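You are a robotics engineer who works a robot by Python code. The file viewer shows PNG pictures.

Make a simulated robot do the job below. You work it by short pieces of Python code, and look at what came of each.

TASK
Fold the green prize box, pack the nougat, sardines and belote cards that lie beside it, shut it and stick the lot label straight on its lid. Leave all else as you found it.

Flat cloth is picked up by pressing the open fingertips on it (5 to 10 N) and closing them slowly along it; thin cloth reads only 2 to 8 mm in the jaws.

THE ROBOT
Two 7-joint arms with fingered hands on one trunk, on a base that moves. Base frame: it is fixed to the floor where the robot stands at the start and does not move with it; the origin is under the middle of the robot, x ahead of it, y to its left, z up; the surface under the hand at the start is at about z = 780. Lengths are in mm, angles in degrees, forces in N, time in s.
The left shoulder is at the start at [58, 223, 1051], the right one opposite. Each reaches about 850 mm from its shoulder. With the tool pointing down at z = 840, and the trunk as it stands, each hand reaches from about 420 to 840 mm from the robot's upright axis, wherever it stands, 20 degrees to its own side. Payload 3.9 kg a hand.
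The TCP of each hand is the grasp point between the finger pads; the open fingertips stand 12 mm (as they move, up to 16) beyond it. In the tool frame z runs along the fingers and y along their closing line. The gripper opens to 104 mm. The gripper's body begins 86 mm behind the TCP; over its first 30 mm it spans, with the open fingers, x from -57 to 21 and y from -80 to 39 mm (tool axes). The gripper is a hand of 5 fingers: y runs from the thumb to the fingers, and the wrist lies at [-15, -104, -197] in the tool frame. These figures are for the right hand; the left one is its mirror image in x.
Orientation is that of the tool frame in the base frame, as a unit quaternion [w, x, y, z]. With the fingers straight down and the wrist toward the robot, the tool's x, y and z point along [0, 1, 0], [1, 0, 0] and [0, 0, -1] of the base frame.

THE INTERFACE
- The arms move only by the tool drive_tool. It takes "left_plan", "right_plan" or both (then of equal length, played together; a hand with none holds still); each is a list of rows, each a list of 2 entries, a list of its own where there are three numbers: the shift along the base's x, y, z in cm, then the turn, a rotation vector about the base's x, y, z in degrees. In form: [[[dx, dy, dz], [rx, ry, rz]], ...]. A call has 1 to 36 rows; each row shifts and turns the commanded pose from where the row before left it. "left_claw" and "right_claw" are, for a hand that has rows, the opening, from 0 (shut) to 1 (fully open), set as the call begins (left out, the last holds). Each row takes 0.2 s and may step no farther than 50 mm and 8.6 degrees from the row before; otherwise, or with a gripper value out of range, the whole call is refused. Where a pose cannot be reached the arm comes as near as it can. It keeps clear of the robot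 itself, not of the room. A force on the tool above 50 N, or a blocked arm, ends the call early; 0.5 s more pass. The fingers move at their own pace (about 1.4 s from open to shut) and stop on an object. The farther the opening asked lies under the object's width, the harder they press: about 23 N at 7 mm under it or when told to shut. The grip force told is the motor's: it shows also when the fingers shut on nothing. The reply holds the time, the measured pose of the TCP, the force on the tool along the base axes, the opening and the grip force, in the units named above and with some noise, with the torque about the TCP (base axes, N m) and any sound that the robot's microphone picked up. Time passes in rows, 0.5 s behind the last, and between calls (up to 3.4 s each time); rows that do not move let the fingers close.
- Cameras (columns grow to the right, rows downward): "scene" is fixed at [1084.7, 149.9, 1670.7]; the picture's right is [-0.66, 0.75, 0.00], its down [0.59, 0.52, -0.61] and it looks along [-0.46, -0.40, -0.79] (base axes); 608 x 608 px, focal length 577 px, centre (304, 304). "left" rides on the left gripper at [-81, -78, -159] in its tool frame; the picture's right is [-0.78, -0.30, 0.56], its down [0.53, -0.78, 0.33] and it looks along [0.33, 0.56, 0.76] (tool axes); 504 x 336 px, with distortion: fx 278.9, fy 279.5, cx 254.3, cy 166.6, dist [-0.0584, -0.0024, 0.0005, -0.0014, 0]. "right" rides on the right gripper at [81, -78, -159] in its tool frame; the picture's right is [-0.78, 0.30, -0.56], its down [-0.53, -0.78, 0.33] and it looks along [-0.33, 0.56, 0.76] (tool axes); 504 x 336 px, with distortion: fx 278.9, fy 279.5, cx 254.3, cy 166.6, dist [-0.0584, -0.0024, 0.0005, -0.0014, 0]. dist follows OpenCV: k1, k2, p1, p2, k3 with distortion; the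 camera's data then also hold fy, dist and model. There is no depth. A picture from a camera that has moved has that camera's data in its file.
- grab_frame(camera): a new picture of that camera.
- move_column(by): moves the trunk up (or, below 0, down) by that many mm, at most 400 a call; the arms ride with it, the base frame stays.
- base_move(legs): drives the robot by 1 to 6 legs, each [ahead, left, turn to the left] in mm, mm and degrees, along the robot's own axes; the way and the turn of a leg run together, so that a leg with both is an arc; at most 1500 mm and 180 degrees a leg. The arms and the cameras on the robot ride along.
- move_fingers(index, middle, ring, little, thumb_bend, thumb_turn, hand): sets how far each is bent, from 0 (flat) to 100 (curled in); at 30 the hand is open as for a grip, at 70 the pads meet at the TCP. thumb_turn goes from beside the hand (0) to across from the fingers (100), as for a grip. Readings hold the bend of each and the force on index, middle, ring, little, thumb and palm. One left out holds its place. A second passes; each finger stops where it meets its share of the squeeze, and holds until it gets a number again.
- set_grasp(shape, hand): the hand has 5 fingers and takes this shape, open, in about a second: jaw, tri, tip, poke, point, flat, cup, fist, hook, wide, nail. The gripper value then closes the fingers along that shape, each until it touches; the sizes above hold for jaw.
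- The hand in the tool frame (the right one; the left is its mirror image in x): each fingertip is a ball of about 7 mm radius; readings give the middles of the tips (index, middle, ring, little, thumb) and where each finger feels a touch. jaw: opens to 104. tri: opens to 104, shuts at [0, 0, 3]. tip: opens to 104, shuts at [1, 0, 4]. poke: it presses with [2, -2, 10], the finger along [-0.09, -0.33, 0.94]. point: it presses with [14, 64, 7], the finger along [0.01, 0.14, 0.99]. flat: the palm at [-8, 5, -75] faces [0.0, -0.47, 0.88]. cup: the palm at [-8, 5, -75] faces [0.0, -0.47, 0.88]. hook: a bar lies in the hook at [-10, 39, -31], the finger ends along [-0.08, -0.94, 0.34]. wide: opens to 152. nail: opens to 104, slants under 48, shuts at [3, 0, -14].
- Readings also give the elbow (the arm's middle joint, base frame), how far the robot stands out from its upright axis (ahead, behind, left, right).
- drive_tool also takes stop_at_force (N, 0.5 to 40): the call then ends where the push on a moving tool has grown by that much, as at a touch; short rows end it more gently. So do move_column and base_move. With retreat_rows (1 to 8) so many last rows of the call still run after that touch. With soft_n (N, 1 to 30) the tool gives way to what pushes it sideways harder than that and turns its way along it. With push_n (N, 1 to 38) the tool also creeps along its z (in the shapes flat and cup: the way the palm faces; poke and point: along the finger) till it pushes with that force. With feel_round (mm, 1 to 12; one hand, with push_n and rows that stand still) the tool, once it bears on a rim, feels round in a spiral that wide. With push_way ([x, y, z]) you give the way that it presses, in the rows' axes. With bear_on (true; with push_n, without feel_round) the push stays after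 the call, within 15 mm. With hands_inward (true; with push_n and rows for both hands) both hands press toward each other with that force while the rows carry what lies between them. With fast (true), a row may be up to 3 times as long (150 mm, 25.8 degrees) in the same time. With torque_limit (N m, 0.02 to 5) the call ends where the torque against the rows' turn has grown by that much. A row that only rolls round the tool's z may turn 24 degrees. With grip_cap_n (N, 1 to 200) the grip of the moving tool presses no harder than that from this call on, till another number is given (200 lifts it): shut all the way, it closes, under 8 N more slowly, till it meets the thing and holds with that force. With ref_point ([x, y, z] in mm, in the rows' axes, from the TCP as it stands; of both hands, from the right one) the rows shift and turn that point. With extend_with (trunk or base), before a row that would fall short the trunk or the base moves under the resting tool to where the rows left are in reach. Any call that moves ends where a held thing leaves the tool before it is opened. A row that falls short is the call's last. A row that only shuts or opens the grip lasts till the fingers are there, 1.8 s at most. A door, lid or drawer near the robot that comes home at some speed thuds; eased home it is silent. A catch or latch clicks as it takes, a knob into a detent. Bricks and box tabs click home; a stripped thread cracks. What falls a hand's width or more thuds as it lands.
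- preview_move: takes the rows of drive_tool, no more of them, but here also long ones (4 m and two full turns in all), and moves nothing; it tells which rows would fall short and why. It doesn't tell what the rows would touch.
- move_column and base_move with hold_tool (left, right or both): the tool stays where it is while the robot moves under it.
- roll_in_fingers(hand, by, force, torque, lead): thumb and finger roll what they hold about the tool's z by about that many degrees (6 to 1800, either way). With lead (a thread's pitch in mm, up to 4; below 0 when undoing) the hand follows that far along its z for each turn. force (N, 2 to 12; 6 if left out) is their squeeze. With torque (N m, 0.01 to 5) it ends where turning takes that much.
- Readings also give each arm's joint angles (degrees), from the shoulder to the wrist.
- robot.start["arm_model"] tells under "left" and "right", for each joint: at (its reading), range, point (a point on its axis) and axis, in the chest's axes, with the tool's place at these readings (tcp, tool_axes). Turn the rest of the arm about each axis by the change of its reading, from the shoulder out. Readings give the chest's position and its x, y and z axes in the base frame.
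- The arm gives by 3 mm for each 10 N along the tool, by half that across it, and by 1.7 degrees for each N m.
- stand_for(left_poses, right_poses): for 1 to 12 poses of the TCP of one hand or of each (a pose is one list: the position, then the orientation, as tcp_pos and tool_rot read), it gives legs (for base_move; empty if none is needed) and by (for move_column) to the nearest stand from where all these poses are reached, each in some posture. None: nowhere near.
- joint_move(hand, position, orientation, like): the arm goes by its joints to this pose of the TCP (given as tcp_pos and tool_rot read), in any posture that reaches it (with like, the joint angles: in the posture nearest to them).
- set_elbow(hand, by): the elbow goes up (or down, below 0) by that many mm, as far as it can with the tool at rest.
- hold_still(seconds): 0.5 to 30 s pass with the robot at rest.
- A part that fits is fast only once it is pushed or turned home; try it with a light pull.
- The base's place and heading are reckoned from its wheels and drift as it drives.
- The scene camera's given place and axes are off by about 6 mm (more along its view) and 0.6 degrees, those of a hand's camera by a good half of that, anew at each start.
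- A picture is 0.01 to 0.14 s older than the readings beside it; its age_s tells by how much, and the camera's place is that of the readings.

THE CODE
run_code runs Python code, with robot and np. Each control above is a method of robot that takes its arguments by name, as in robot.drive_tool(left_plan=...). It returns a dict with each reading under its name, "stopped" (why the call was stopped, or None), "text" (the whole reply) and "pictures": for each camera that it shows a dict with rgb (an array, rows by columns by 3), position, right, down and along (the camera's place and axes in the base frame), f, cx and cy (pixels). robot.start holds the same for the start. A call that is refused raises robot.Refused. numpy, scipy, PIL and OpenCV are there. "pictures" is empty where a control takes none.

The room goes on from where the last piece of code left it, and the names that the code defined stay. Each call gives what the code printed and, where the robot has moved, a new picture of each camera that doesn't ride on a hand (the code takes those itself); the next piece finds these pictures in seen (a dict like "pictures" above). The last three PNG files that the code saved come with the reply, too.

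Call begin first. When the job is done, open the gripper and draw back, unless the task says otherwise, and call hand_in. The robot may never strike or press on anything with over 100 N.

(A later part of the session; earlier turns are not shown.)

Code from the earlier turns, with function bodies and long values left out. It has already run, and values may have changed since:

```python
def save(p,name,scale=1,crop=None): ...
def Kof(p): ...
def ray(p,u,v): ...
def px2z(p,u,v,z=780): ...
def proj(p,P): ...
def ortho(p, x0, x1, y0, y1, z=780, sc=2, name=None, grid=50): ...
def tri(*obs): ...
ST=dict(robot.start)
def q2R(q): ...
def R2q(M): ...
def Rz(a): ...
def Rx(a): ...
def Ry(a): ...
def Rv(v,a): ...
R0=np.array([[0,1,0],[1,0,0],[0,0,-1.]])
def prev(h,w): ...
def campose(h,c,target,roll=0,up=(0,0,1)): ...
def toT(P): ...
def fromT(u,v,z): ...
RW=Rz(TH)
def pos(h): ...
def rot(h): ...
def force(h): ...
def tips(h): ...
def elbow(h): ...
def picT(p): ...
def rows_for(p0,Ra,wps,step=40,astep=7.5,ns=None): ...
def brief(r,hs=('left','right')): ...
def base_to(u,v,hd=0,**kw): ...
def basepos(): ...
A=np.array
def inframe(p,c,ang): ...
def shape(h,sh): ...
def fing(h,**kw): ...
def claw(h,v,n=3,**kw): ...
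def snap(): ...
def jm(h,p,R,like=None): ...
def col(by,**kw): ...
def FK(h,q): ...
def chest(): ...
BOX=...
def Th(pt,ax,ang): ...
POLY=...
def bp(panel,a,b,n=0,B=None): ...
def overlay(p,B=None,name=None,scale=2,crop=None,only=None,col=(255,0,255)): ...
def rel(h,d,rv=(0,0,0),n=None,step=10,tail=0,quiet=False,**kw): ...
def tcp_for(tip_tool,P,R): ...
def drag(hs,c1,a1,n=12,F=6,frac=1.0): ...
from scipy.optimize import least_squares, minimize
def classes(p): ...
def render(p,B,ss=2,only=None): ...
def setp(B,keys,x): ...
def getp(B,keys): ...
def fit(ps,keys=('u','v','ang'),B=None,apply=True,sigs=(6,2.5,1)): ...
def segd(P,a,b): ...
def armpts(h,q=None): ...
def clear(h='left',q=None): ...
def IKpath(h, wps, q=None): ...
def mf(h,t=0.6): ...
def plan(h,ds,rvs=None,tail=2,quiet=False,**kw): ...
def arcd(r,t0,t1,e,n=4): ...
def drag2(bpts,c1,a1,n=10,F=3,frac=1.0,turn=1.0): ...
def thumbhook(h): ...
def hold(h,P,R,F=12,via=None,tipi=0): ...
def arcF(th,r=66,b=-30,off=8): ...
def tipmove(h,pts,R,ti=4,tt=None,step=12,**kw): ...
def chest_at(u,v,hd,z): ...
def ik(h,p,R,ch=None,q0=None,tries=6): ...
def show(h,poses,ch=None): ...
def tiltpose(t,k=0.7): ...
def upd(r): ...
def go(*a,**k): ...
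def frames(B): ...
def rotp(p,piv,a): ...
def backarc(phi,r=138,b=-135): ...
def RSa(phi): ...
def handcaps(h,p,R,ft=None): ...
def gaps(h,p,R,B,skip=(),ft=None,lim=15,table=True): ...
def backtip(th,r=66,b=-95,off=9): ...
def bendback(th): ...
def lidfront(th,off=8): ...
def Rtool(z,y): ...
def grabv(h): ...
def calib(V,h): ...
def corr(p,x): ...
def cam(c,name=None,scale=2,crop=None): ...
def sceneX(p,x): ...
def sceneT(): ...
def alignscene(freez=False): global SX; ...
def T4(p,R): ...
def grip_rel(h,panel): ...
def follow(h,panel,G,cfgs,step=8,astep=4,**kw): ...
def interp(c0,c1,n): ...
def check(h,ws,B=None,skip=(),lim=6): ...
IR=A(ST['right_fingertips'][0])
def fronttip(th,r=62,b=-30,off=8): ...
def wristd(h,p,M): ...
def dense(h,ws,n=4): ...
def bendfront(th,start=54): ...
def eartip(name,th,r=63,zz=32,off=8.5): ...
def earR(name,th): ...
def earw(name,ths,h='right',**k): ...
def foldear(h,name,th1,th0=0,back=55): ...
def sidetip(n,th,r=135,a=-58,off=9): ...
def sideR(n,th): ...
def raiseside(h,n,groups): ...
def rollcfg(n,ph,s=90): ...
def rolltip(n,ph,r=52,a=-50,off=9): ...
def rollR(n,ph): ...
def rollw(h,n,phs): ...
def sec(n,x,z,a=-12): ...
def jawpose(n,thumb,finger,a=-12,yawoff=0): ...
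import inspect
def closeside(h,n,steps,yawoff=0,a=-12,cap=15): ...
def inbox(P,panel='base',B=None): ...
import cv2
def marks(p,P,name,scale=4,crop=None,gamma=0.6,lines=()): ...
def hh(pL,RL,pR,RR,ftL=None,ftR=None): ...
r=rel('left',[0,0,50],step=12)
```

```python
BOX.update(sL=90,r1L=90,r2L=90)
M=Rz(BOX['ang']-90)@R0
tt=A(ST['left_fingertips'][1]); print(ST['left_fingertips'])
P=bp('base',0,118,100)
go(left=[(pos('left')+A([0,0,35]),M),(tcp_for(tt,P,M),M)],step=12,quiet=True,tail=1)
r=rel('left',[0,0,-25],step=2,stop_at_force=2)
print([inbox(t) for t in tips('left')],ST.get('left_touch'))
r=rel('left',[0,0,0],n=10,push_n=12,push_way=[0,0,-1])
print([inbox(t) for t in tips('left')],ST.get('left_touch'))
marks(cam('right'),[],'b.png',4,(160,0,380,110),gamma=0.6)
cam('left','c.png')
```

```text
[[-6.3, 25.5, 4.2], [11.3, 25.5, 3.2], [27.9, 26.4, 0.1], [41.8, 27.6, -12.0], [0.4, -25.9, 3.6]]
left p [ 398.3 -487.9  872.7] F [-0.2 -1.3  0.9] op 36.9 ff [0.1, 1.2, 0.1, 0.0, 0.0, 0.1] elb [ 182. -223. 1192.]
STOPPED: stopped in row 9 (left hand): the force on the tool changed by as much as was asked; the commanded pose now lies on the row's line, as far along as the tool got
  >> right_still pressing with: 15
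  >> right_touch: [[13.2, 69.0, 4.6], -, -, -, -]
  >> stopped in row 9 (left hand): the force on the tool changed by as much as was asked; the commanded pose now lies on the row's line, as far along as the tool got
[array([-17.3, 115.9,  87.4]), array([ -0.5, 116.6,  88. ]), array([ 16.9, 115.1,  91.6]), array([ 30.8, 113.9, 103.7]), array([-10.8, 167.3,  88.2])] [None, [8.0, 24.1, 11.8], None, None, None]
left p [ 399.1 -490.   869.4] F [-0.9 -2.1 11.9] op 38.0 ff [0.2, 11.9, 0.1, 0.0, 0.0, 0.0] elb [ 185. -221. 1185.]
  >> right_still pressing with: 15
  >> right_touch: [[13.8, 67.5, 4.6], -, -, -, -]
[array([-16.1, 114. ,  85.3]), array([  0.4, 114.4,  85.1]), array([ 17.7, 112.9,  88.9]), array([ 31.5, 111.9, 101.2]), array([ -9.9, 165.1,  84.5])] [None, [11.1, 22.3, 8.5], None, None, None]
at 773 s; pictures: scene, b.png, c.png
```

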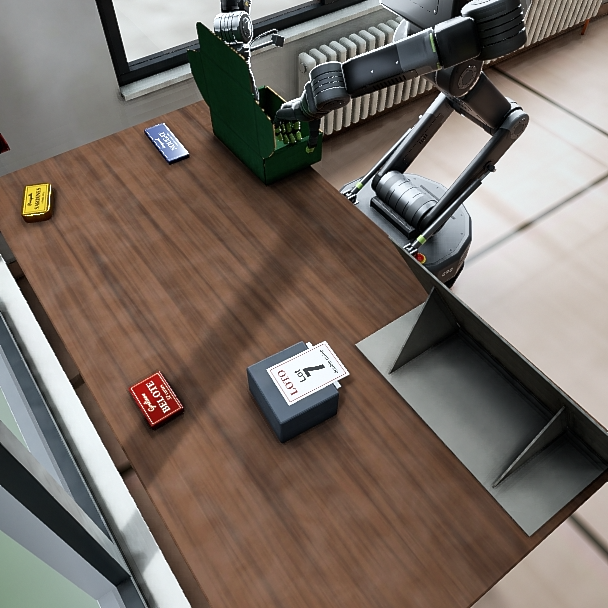

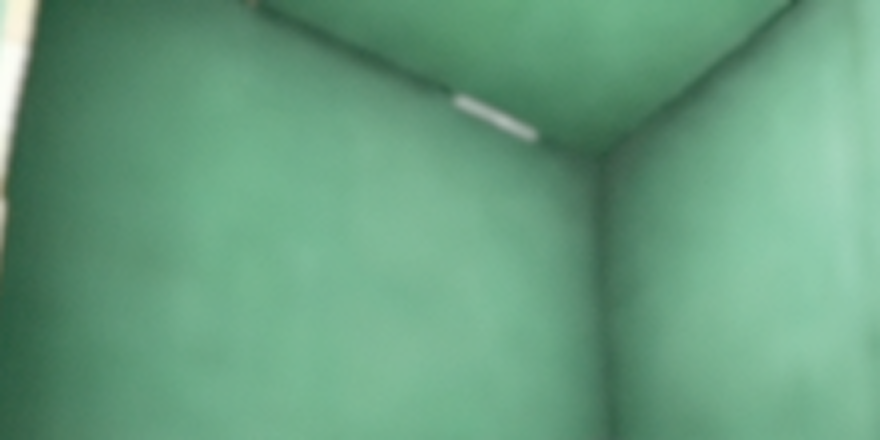

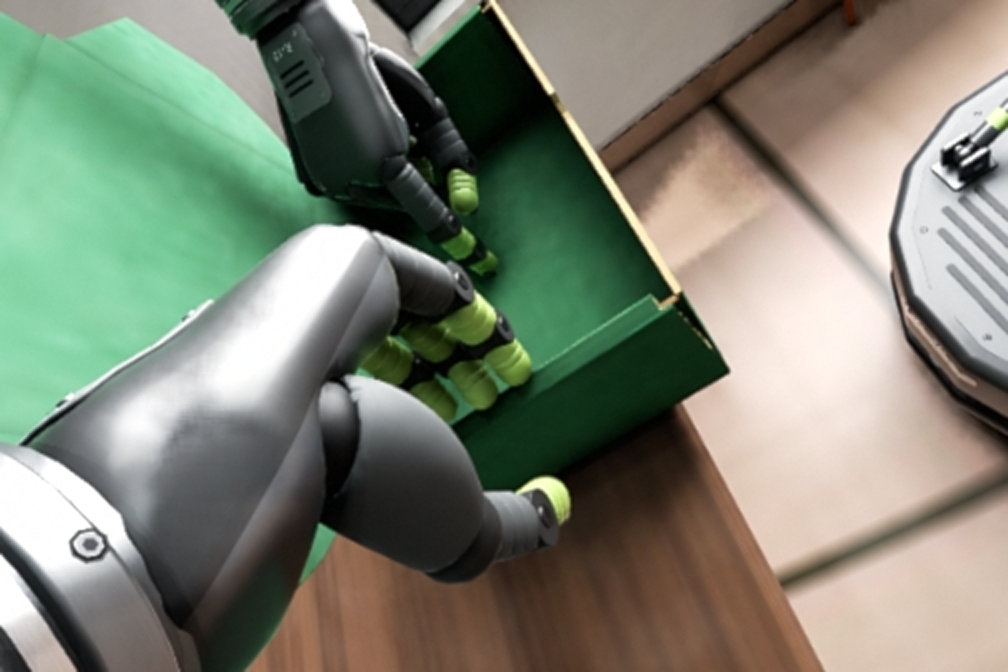

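```python
rel('left',[0,0,25],step=6,quiet=True)
w=[(pos('right')+A([0,0,120]),rot('right')),(pos('right')+A([-30,-170,130]),rot('right'))]
if check('right',dense('right',w),skip=('base',)): go(right=w,step=20)
claw('left',0.0,n=5,grip_cap_n=200)
M=Rz(BOX['ang']+5)@Ry(0)@R0
w=[(bp('base',-10,80,115),Rz(-45)@R0),(bp('base',0,60,115),M),(bp('base',15,62,45),M)]
if check('left',dense('left',w),lim=10):
    go(left=w,step=20,tail=2)
    pl=cam('left'); marks(pl,[],'a.png',2,gamma=0.7)
```

```text
right every row is in reach
right p [ 377.3 -874.7  920.9] F [-0.5 -0.2 -1. ] op 96.0 ff [0.1, 0.1, 0.0, 0.0, 0.0, 0.1] elb [  117. -1092.  1214.]
  off target right [-3.2 -3.6 -8.6] 2.3
  wp 9 [('r1L', 'f3b', 8), ('r2L', 'f3b', 8)]
  wp 10 [('eBL', 'f3b', 6), ('sL', 'f3b', 6), ('r1L', 'f3b', -1), ('r2L', 'f3b', -1)]
  wp 11 [('eBL', 'f3b', 3), ('sL', 'f3b', 4), ('r1L', 'f3b', -3), ('r2L', 'f3b', -3)]
left left hand would fall short: row 6, 7, 8, 9, 10, 11, 12 (row 6: joint 5, 7 at its end (1 is at the shoulder); short by 5.0 mm and 10.0 degrees; another posture of the arm reaches the last pose; with extend_with the robot looks for a place from which the rows are in reach)
at 781 s; pictures: scene
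```

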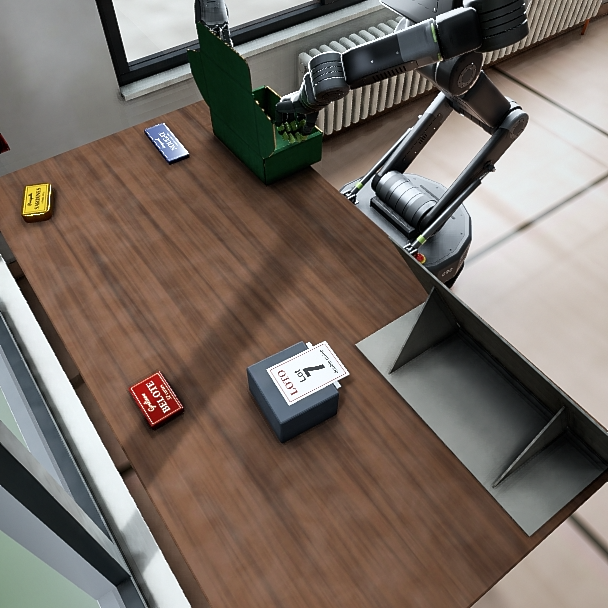

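```python
claw('left',0.35,n=4)
p,M,op=jawpose('L',(-11,13),(9,12),a=-10)
w=[(p+A([0,0,95]),M),(p,M)]
if check('left',dense('left',w),skip=('base',),lim=6):
    go(left=w,step=15,tail=1,quiet=True)
    r=claw('left',0.12,n=4,grip_cap_n=200); brief(r,['left'])
    r=claw('left',0.0,n=6); brief(r,['left'])
    print([inbox(t) for t in tips('left')],ST.get('left_touch'))
    cam('left','c.png'); marks(cam('right'),[],'b.png',2,gamma=0.6)
```

```text
left every row is in reach
left p [ 400.2 -508.   797.1] F [-0.3 -0.1 -0.5] op 13.4 ff [0.1, 0.1, 0.1, 0.0, 0.0, 0.1] elb [ 205. -249. 1152.]
left p [ 400.1 -507.9  796.9] F [-0.3 -0.4  1.2] op 5.3 ff [12.0, 5.5, 1.6, 1.2, 20.3, 0.0] elb [ 206. -251. 1151.]
[array([-18.1, 112.1,  11.8]), array([  0.7, 113. ,  11.8]), array([ 17.2, 112.9,  15.1]), array([ 34. , 113.9,  28.5]), array([-10.4, 129.6,  14.5])] [[-7.1, 6.0, 4.2], [10.3, 4.0, 4.2], [26.9, 3.2, 0.4], [41.8, 2.8, -13.5], [-1.0, -4.8, 1.1]]
at 789 s; pictures: scene, c.png, b.png
```

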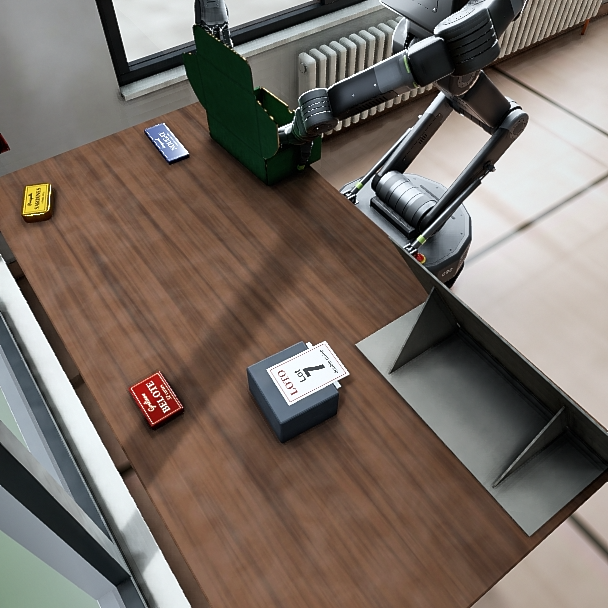

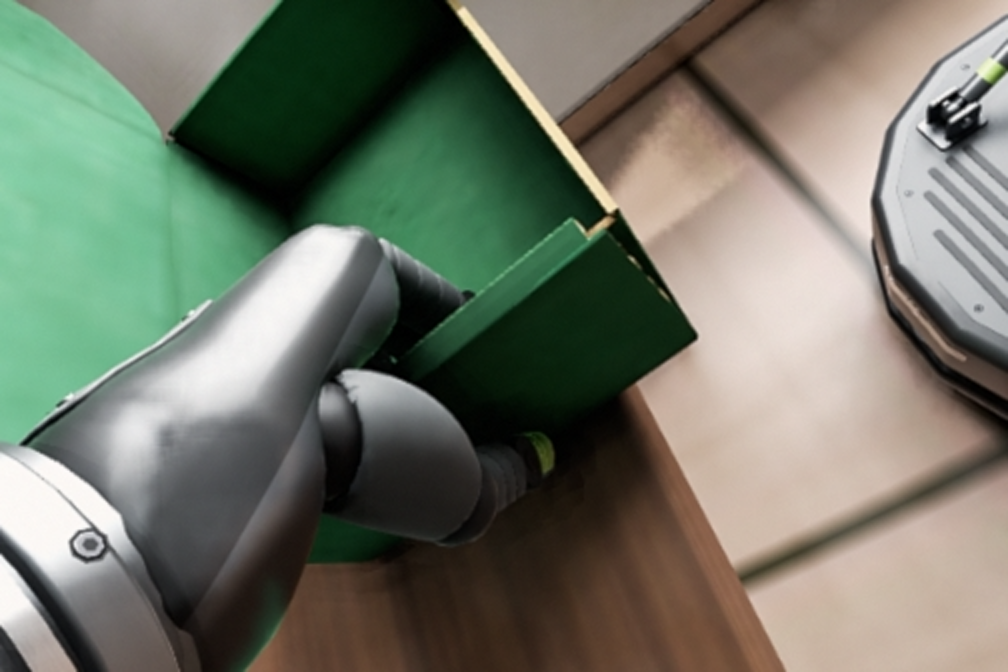

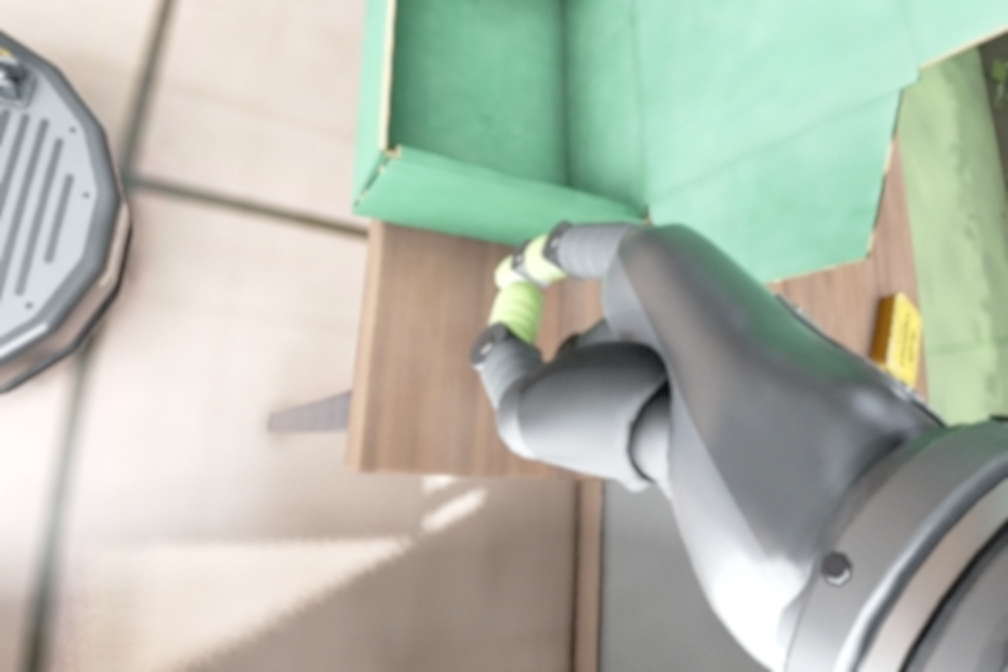

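```python
ps=[cam('left'),cam('right')]
fit(ps,keys=('u','v','ang'))
M=Rz(BOX['ang']+62)@Ry(-22)@R0
p=tcp_for(IR,bp('base',15,10,105),M)
print(hh(pos('left'),rot('left'),p,M))
w=[(p,M)]
if check('right',dense('right',w),lim=8):
    go(right=w,step=20,tail=2)
    pr=cam('right'); marks(pr,[bp('base',a,b,1) for a in (-58,-26,26,58) for b in (117,)],'b.png',2,gamma=0.6)
    print(proj(pr,[bp('base',a,117,1) for a in (-58,58)]))
```

```text
fit {'u': 416.6, 'v': -624.6, 'ang': 2.7}
(62, 'palm1', 'f0b')
right every row is in reach
right p [ 420.9 -672.3  861.5] F [ 0.1 -0.2  0.2] op 96.0 ff [0.0, 0.1, 0.1, 0.0, 0.0, 0.1] elb [  171. -1046.  1114.]
[[109.3 111.6]
 [201.6 139. ]]
at 792 s; pictures: scene, b.png
```

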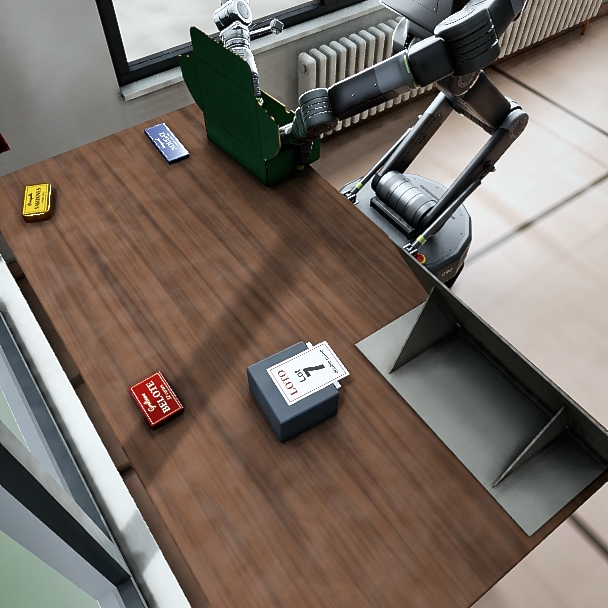

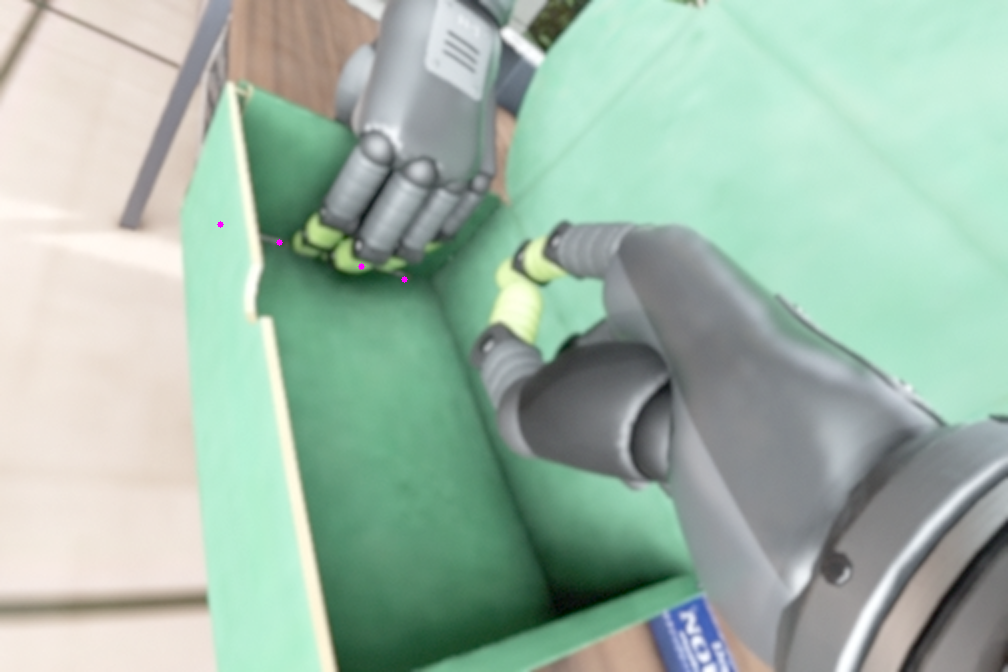

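```python
r=claw('left',0.3,n=5); brief(r,['left'])
go(left=[(pos('left')+A([0,0,100]),rot('left')),(pos('left')+A([0,70,115]),rot('left'))],step=20,quiet=True)
ps=[cam('left'),cam('right')]
fit(ps,keys=('u','v','ang'))
M=Rz(BOX['ang']+78)@Ry(-12)@R0
p=tcp_for(IR,bp('base',30,70,50),M)
w=[(p+A([0,0,50]),M),(p,M)]
print(hh(pos('left'),rot('left'),p,M))
if check('right',dense('right',w),lim=8):
    go(right=w,step=20,tail=2)
    def avg(c,k=5):
        L=[cam(c) for _ in range(k)]; p=dict(L[0]); p['rgb']=np.mean([q['rgb'] for q in L],0).astype(np.uint8); return p
    pr=avg('right'); marks(pr,[bp('base',a,b,1) for a in (-58,-26,26,58) for b in (117,)],'b.png',2,gamma=0.6)
    print(proj(pr,[bp('base',a,117,1) for a in (-58,58)]))
```

```text
left p [ 400.2 -507.6  797. ] F [ 0.6 -0.8 -0.3] op 31.0 ff [0.1, 0.0, 0.0, 0.0, 0.0, 0.0] elb [ 208. -251. 1151.]
fit {'u': 419.9, 'v': -623.0, 'ang': 5.0}
(103, 'f2b', 'f0a')
  wp 3 [('lid', 'palm3', 4)]
  wp 4 [('lid', 'palm3', 2)]
  wp 5 [('lid', 'palm3', 2)]
  wp 6 [('lid', 'palm3', 1)]
  wp 7 [('back', 'f3a', 8), ('lid', 'palm3', 0)]
right every row is in reach
right p [ 452.  -614.6  816.7] F [-0.3  0.   0.5] op 96.0 ff [0.1, 0.0, 0.1, 0.0, 0.0, 0.1] elb [ 221. -947. 1071.]
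[[144.2  86.8]
 [248.2 140.8]]
at 799 s; pictures: scene, b.png
```

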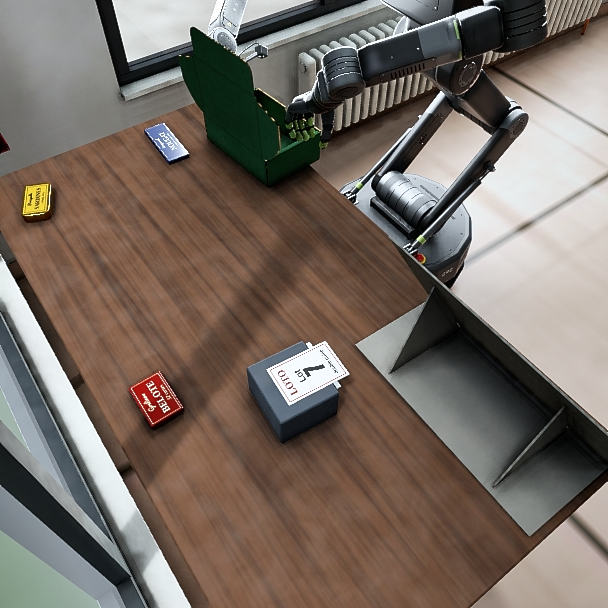

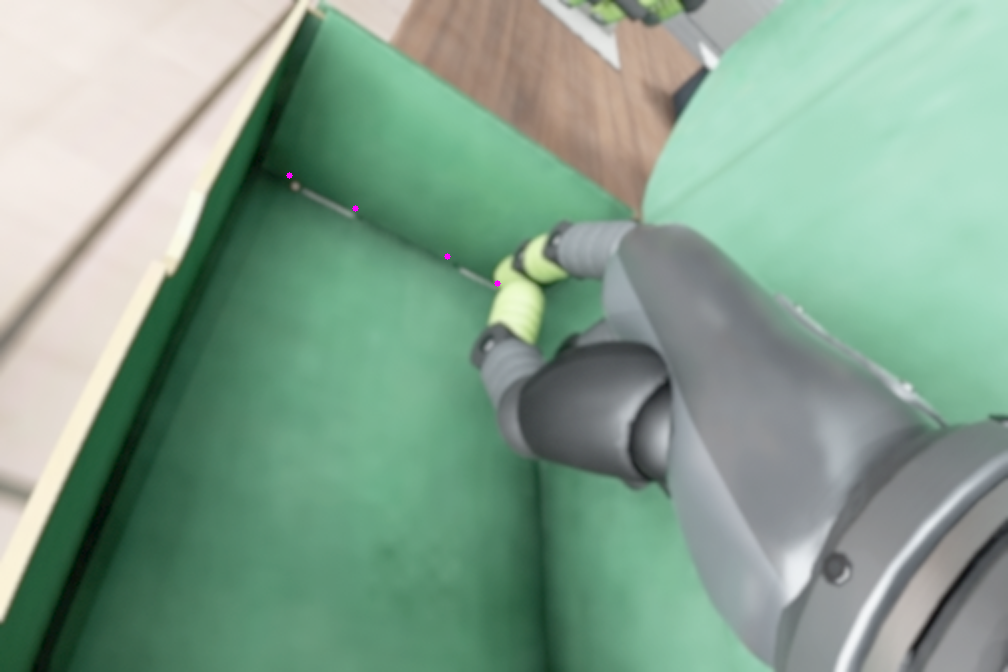

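```python
pr=avg('right',8); marks(pr,[],'b.png',8,(125,70,260,160),gamma=0.8); print(force('right'),ST['right_finger forces'])
```

```text
[-0.3  0.   0.5] [0.1, 0.0, 0.1, 0.0, 0.0, 0.1]
at 799 s; pictures: b.png
```

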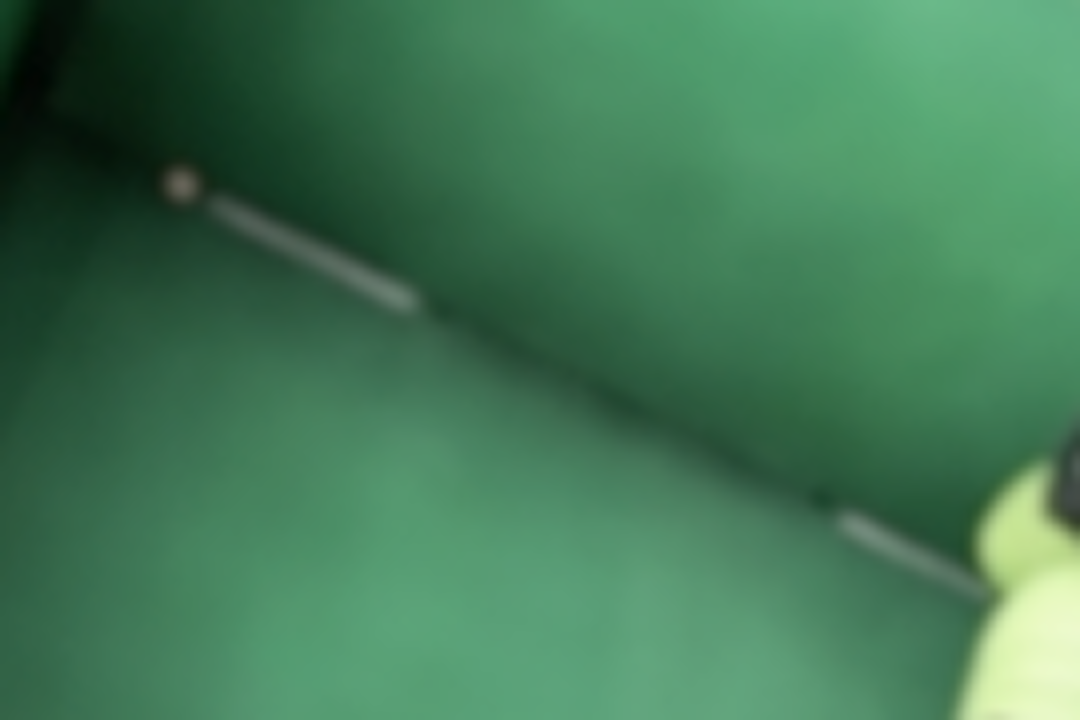

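```python
_check=check
def check(h,ws,B=None,skip=(),lim=6):
    bad=False
    for i,(p,M) in enumerate(ws):
        g=gaps(h,p,M,(B[i] if isinstance(B,list) else B) or BOX,skip=skip,lim=lim)
        if g: print('  wp',i,g); bad=True
    r=robot.preview_move(**{h+'_plan':rows_for(pos(h),rot(h),ws,1e4,170)[0]}); t=r['text'].split('\n')[0]; print(h,t); return ('every row' in t) and not bad
M=Rz(BOX['ang']+62)@Ry(6)@R0
go(right=[(pos('right')+A([-18,0,5]),rot('right')),(tcp_for(IR,bp('base',0,75,100),M),M)],step=15,quiet=True)
def probe(h,P,M,tt,d=14,F=1.5):
    go(**{h:(tcp_for(tt,P,M),M)},step=25,quiet=True,tail=1)
    r=rel(h,[0,0,-d],step=1.2,stop_at_force=F,quiet=True)
    T=[]
    for _ in range(2):
        upd(robot.hold_still(seconds=0.5)); T.append(tips(h)[0])
    out=inbox(np.mean(T,0)); print(out,'F',RW.T@A(ST[h+'_mean force']),ST.get(h+'_touch'),[l for l in r['text'].split('\n') if 'heard' in l])
    rel(h,[0,0,14],step=7,quiet=True); return out
for b_ in (115,120,-112,-117):
    probe('right',bp('base',0,b_,95),M,IR)
```

```text
off target right [-3.3 -1.   0. ] 0.2
[  0.3 114.5  86.7] F [0.1 0.3 1.3] [[13.8, 63.9, 6.1], None, None, None, None] ['heard: click, click']
[ -1.7 118.9  85.9] F [0.  0.2 0.8] [[13.3, 62.3, 6.5], None, None, None, None] []
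[   0.6 -113.3   84. ] F [0.  0.4 1.2] [[13.8, 62.5, 6.1], None, None, None, None] []
[  -0.5 -118.9   85.1] F [-0.6 -0.1  1.1] [[14.2, 64.0, 5.2], None, None, None, None] []
at 825 s; pictures: scene
```

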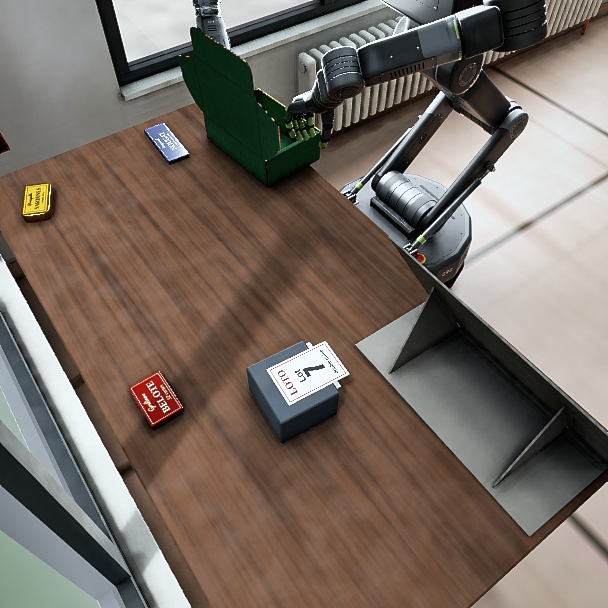

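```python
_upd0=upd
def upd(r):
    if r.get('heard'): print('   ** heard',r['heard'],'t',r.get('time_s'))
    return _upd0(r)
def press(h,P,M,tt,F,d=16,n=8):
    go(**{h:(tcp_for(tt,P,M),M)},step=25,quiet=True,tail=1)
    rel(h,[0,0,-d],step=1.5,stop_at_force=1.5,quiet=True); a=inbox(tips(h)[0])
    rel(h,[0,0,0],n=n,push_n=F,push_way=[0,0,-1],quiet=True); print(a,'->',inbox(tips(h)[0]),force(h))
    rel(h,[0,0,18],step=6,quiet=True)
press('right',bp('base',5,-113,96),M,IR,8)
press('right',bp('base',5,114.5,96),M,IR,8)
for b_ in (114.5,-113):
    probe('right',bp('base',0,b_,95),M,IR,F=1.0)
```

```text
[   5.9 -112.3   85.4] -> [   5.4 -114.9   68.6] [-0.8  0.8  0.2]
  off target right [ 0.7  0.9 -3.9] 0.4
[  6.7 114.5  85.9] -> [  4.1 112.4  72.5] [-0.3  0.7 -1. ]
[  1.5 113.4  80.4] F [ 0.2 -0.1  0. ] None []
[   2.9 -112.7   79.5] F [-0.2 -0.3 -0.2] None []
at 853 s; pictures: scene
```

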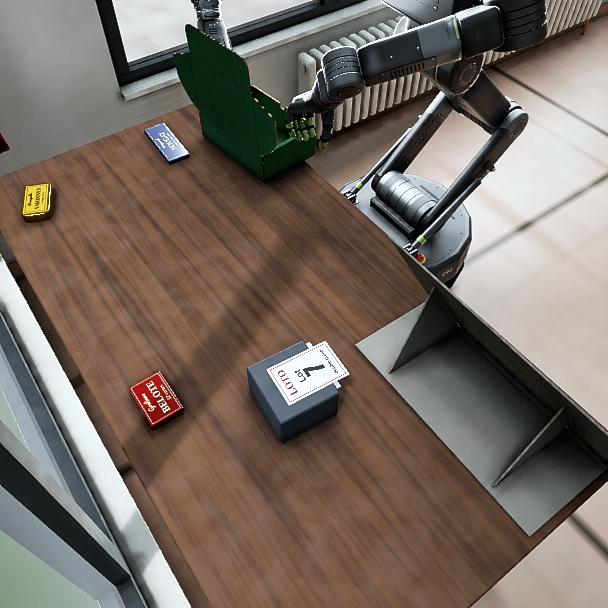

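```python
M=Rz(BOX['ang']+62)@Ry(-5)@R0
go(right=[(pos('right')+A([0,0,15]),rot('right')),(tcp_for(IR,bp('base',5,50,110),M),M)],step=25,quiet=True,tail=2)
ps=[cam('left'),avg('right')]
BOX['c'][1]-=10
fit(ps,keys=('u','v','ang'))
overlay(ps[0],name='a.png'); overlay(ps[1],name='b.png')
q=proj(ps[1],[bp('base',a,115,1) for a in (-70,70)]); print(q)
x0,y0=(q.min(0)-15).astype(int); x1,y1=(q.max(0)+15).astype(int)
marks(ps[1],[],'c.png',8,(max(x0,0),max(y0,0),x1,y1),gamma=0.8)
```

```text
fit {'u': 416.8, 'v': -637.6, 'ang': 5.2}
[[123.8 130.2]
 [238.8 150.5]]
at 855 s; pictures: scene, a.png, b.png, c.png
```

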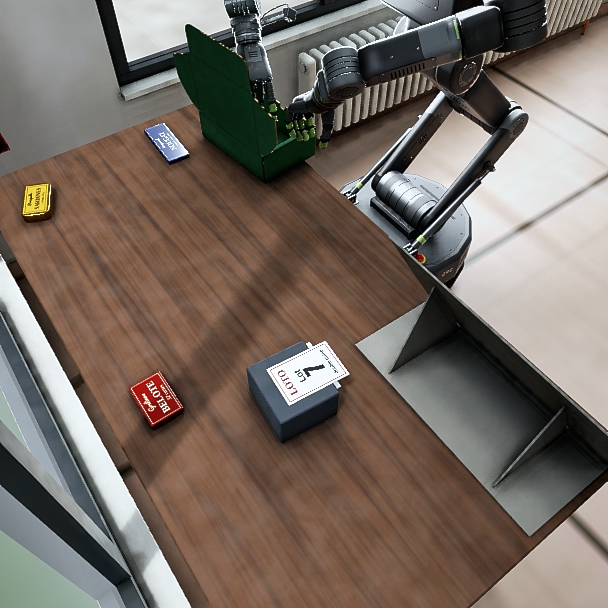

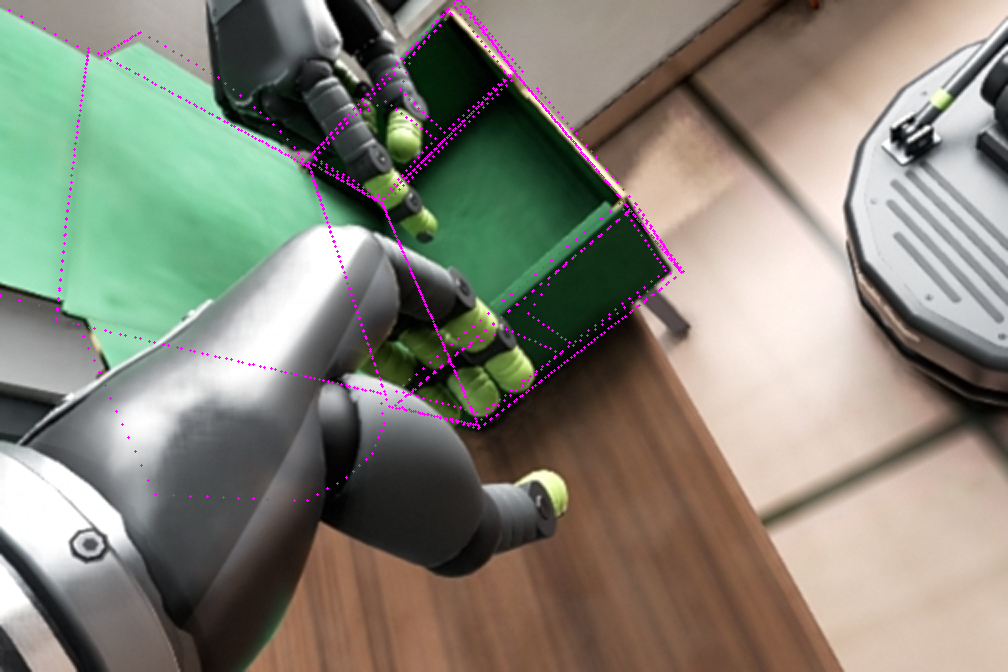

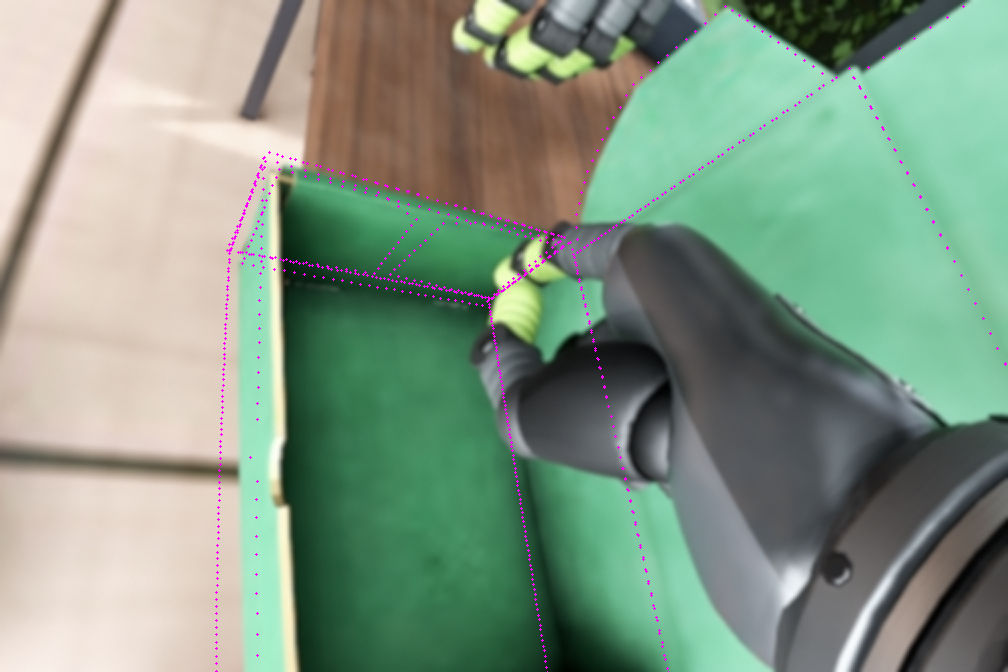

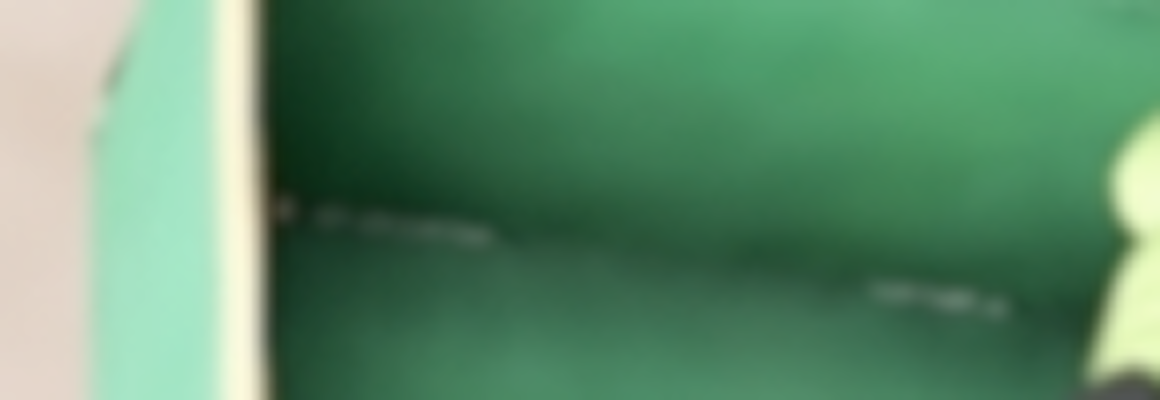

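```python
BOX['c'][0]+=6; BOX['c'][1]-=5
fit(ps,keys=('u','v','ang','back','lid','tuck'),sigs=(4,2,1))
overlay(ps[0],name='a.png'); overlay(ps[1],name='b.png')
```

```text
fit {'u': 422.0, 'v': -637.9, 'ang': 4.8, 'back': 90.3, 'lid': -2.5, 'tuck': -3.2}
at 855 s; pictures: a.png, b.png
```

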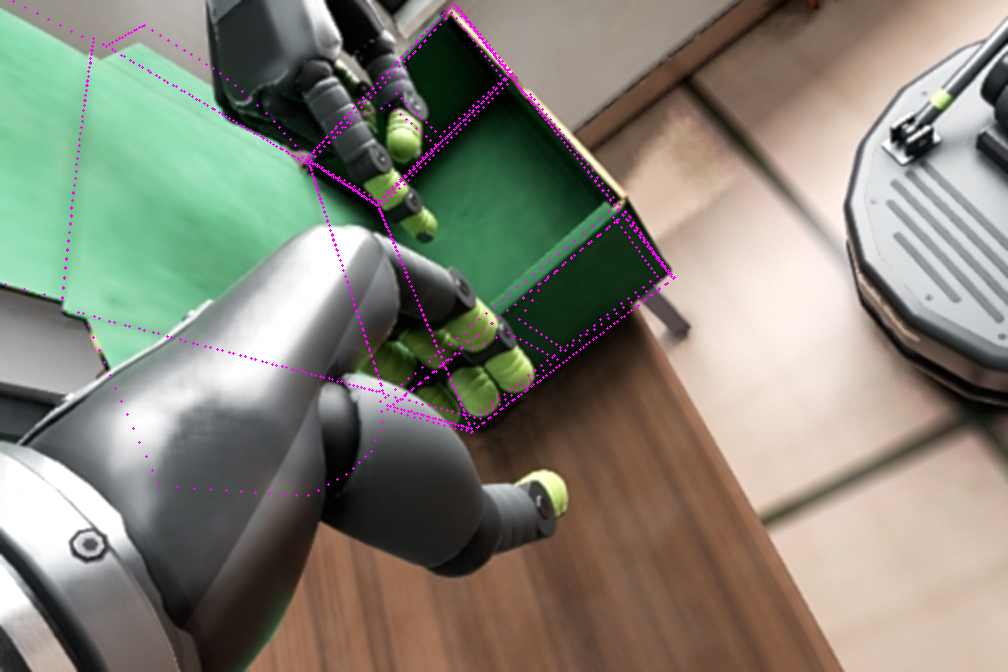

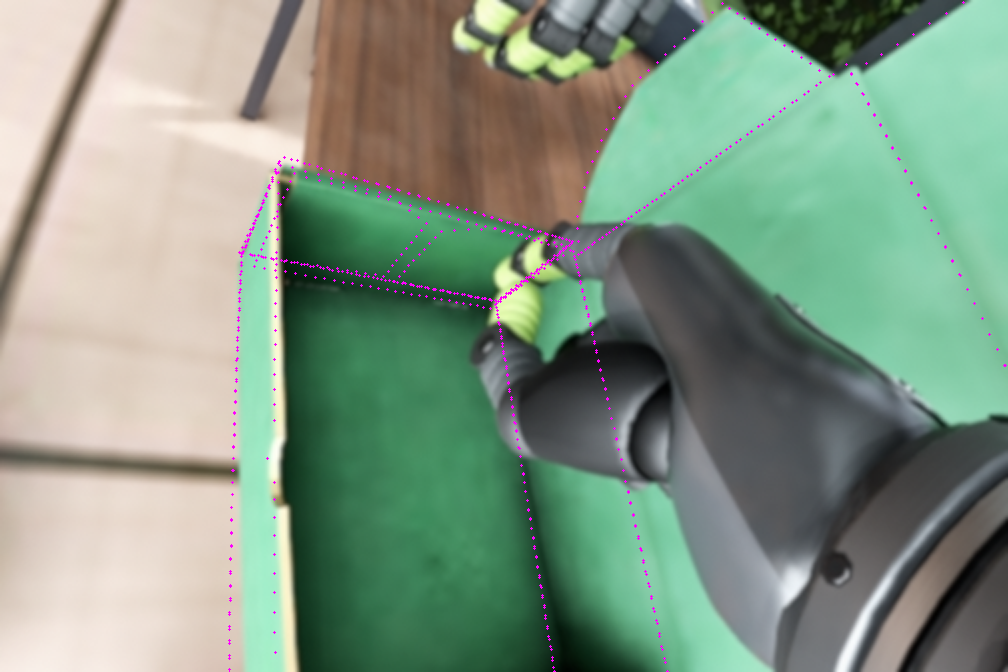

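```python
from scipy.ndimage import map_coordinates
from matplotlib.path import Path as _P
```

```text
Traceback (most recent call last):
  File "code135", line 2, in <module>
    from matplotlib.path import Path as _P
ModuleNotFoundError: No module named 'matplotlib'
at 855 s; pictures: none, as the robot has not moved
```

```python
from scipy.ndimage import map_coordinates
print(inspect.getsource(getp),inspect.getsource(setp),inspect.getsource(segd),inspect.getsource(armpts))
def inpoly(q,pl):
    x,y=q[:,0],q[:,1]; ins=np.zeros(len(q),bool)
    for (x0,y0),(x1,y1) in zip(pl,pl[1:]+pl[:1]):
        if y0==y1: continue
        ins^=((y0>y)!=(y1>y))&(x<(x1-x0)*(y-y0)/(y1-y0)+x0)
    return ins
def occl():
    C=[]
    for h in ('left','right'):
        C+=[(a,b,r) for n_,a,b,r in handcaps(h,pos(h),rot(h)) if n_ not in('cam','bracket')]
        sh,el,wr,tp=armpts(h); C+=[(sh,el,55),(el,wr,48)]
    return C
_cam0=cam
def cam(c,name=None,scale=2,crop=None):
    p=_cam0(c,name,scale,crop); p['occ']=occl(); return p
def edgepts(B,skip=()):
    out=[]
    for k,pl in POLY.items():
        if k in skip or k[0]=='e': continue
        for p0,p1 in zip(pl,pl[1:]+pl[:1]):
            p0=A(p0,float);p1=A(p1,float);L=np.linalg.norm(p1-p0)
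            if L<12: continue
            for t in np.arange(5,L-3,7): out.append((k,*(p0+(p1-p0)*t/L),*((p1-p0)/L)))
    return out
def epos(E,B,d=0):
    F=frames(B); P=np.zeros((len(E),3)); ks=A([e[0] for e in E]); V=A([e[1:] for e in E])
    for k in set(ks):
        m=ks==k; P[m]=(np.c_[V[m,:2]+d*V[m,2:],np.zeros(m.sum()),np.ones(m.sum())]@F[k].T)[:,:3]
    return P
def visible(p,P,B):
    o=A(p['position']); F=frames(B); vis=np.ones(len(P),bool); D=P-o; L=np.linalg.norm(D,axis=1)
    for k,pl in POLY.items():
        Fi=np.linalg.inv(F[k]); ol=(Fi@np.r_[o,1])[:3]; Dl=D@Fi[:3,:3].T
        t=-ol[2]/np.where(abs(Dl[:,2])<1e-9,1e-9,Dl[:,2]); q=ol[:2]+Dl[:,:2]*t[:,None]
        vis&=~((t>0)&((1-t)*L>3)&inpoly(q,pl))
    for a,b,r in p.get('occ',[]):
        for s in np.linspace(a,b,max(2,int(np.linalg.norm(b-a)/r*2)+1)):
            t=((s-o)@D.T)/L**2; dd=np.linalg.norm(o+D*t[:,None]-s,axis=1)
            if np.linalg.norm(s-o)>r+8: vis&=~((t>0)&(t<1)&(dd<r+5))
    return vis
def efit(ps,keys=('u','v','ang'),B=None,apply=True,rads=(10,7,4,3,2),skip=(),prior=0.15):
    B=dict(B or BOX); x0=getp(B,keys); x=x0.copy(); E=edgepts(B,skip)
    ims=[np.log(cv2.GaussianBlur(p['rgb'].astype(np.float32),(0,0),0.8)+12) for p in ps]
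    for R_ in rads:
        Bx=setp(B,keys,x); P=epos(E,Bx); P2=epos(E,Bx,2); data=[]
        for p,im in zip(ps,ims):
            uv=proj(p,P); t=proj(p,P2)-uv; tl=np.linalg.norm(t,axis=1)+1e-9; nrm=np.c_[-t[:,1],t[:,0]]/tl[:,None]; H,Wd=im.shape[:2]
            m=visible(p,P,Bx)&(uv[:,0]>R_+2)&(uv[:,0]<Wd-R_-2)&(uv[:,1]>R_+2)&(uv[:,1]<H-R_-2)
            idx=np.where(m)[0]; s=np.arange(-R_-.5,R_+.6,0.5)
            if not len(idx): data.append(None); continue
            S=uv[idx,None,:]+nrm[idx,None,:]*s[None,:,None]
            V=np.stack([map_coordinates(im[...,c],[S[...,1],S[...,0]],order=1) for c in range(3)],-1)
            G=np.linalg.norm(V[:,2:]-V[:,:-2],axis=-1); sc=s[1:-1]
            Wt=(G*np.exp(-0.5*(sc/(R_*0.9))**2))**2; g=G.max(1)
            off=(Wt*sc).sum(1)/(Wt.sum(1)+1e-9) if R_<=4 else sc[Wt.argmax(1)]
            k=g>0.12; idx=idx[k]; dist=np.linalg.norm(P[idx]-A(p['position']),axis=1)
            data.append((idx,uv[idx]+nrm[idx]*off[k,None],nrm[idx],dist/p['f']/np.sqrt(1.5**2+(dist/p['f'])**2)*np.minimum(1,g[k]/0.3)))
        def res(x_):
            Pq=epos(E,setp(B,keys,x_)); out=[prior*(x_-x0)]
            for p,d in zip(ps,data):
                if d: out.append(((proj(p,Pq[d[0]])-d[1])*d[2]).sum(1)*d[3])
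            return np.concatenate(out)
        r=least_squares(res,x,loss='soft_l1',f_scale=1.0,diff_step=None,x_scale=1.0,max_nfev=8); x=r.x
    print('efit',dict(zip(keys,np.round(x,1).tolist())),'n',[len(d[0]) if d else 0 for d in data],'med',round(float(np.median(abs(r.fun))),2))
    Bn=setp(B,keys,x)
    if apply: BOX.update(Bn)
    return Bn
ps=[cam('left'),avg('right')]
BOX.update(back=87,lid=-0.5,tuck=0,c=[423,-640])
efit(ps,keys=('u','v','ang','back','lid','front','fL','fR','tuck'))
overlay(ps[0],name='a.png'); overlay(ps[1],name='b.png')
```

```text
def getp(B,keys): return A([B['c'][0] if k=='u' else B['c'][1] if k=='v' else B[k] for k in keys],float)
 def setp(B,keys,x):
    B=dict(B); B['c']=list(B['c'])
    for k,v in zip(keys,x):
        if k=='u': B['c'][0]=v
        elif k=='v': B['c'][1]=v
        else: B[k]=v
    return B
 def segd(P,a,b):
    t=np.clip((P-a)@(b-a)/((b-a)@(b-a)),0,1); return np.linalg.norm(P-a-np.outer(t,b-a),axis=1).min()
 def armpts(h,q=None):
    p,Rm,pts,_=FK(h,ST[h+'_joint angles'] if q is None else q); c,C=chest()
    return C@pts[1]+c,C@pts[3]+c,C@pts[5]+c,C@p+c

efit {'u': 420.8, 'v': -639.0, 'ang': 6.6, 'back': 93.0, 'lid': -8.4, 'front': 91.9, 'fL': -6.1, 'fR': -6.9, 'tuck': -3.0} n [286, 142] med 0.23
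at 855 s; pictures: a.png, b.png
```

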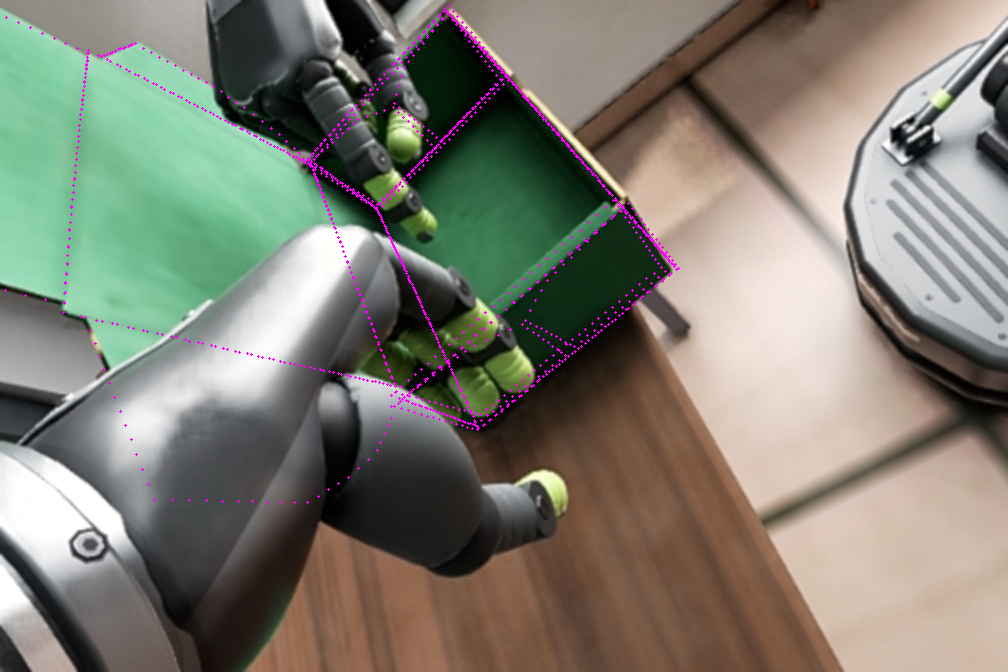

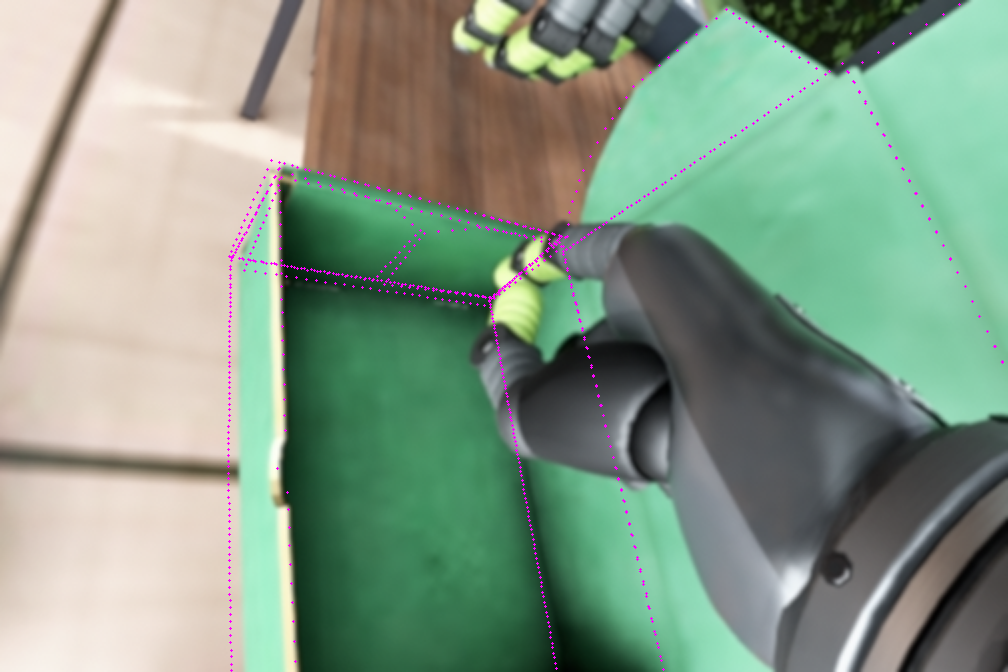

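```python
def avg(c,k=6):
    L=[cam(c) for _ in range(k)]; p=dict(L[0]); p['rgb']=np.mean([q['rgb'] for q in L],0).astype(np.uint8)
    for key in ('position','right','down','along'): p[key]=np.mean([q[key] for q in L],0)
    p['sd']=(np.std([q['position'] for q in L],0).round(2),np.degrees(np.std([q['along'] for q in L],0)).round(2))
    return p
ps=[avg('left'),avg('right')]; print(ps[0]['sd'],ps[1]['sd'])
BOX.update(back=86.5,lid=-0.5,tuck=0,c=[423,-640],front=87.5,fL=2,fR=-1,ang=5)
sc=sceneT(); sc['occ']=occl()
for p,nm in zip(ps+[sc],'abc'):
    B=efit([p],apply=False); overlay(p,B,name=nm+'.png',**(dict(scale=4,crop=(160,10,390,220)) if nm=='c' else {}))
```

```text
(array([0., 0., 0.]), array([0., 0., 0.])) (array([0., 0., 0.]), array([0., 0., 0.]))
efit {'u': 421.9, 'v': -638.5, 'ang': 6.4} n [295] med 0.37
efit {'u': 427.0, 'v': -637.5, 'ang': 7.3} n [159] med 0.12
efit {'u': 425.4, 'v': -639.2, 'ang': 8.0} n [355] med 0.38
at 855 s; pictures: a.png, b.png, c.png
```

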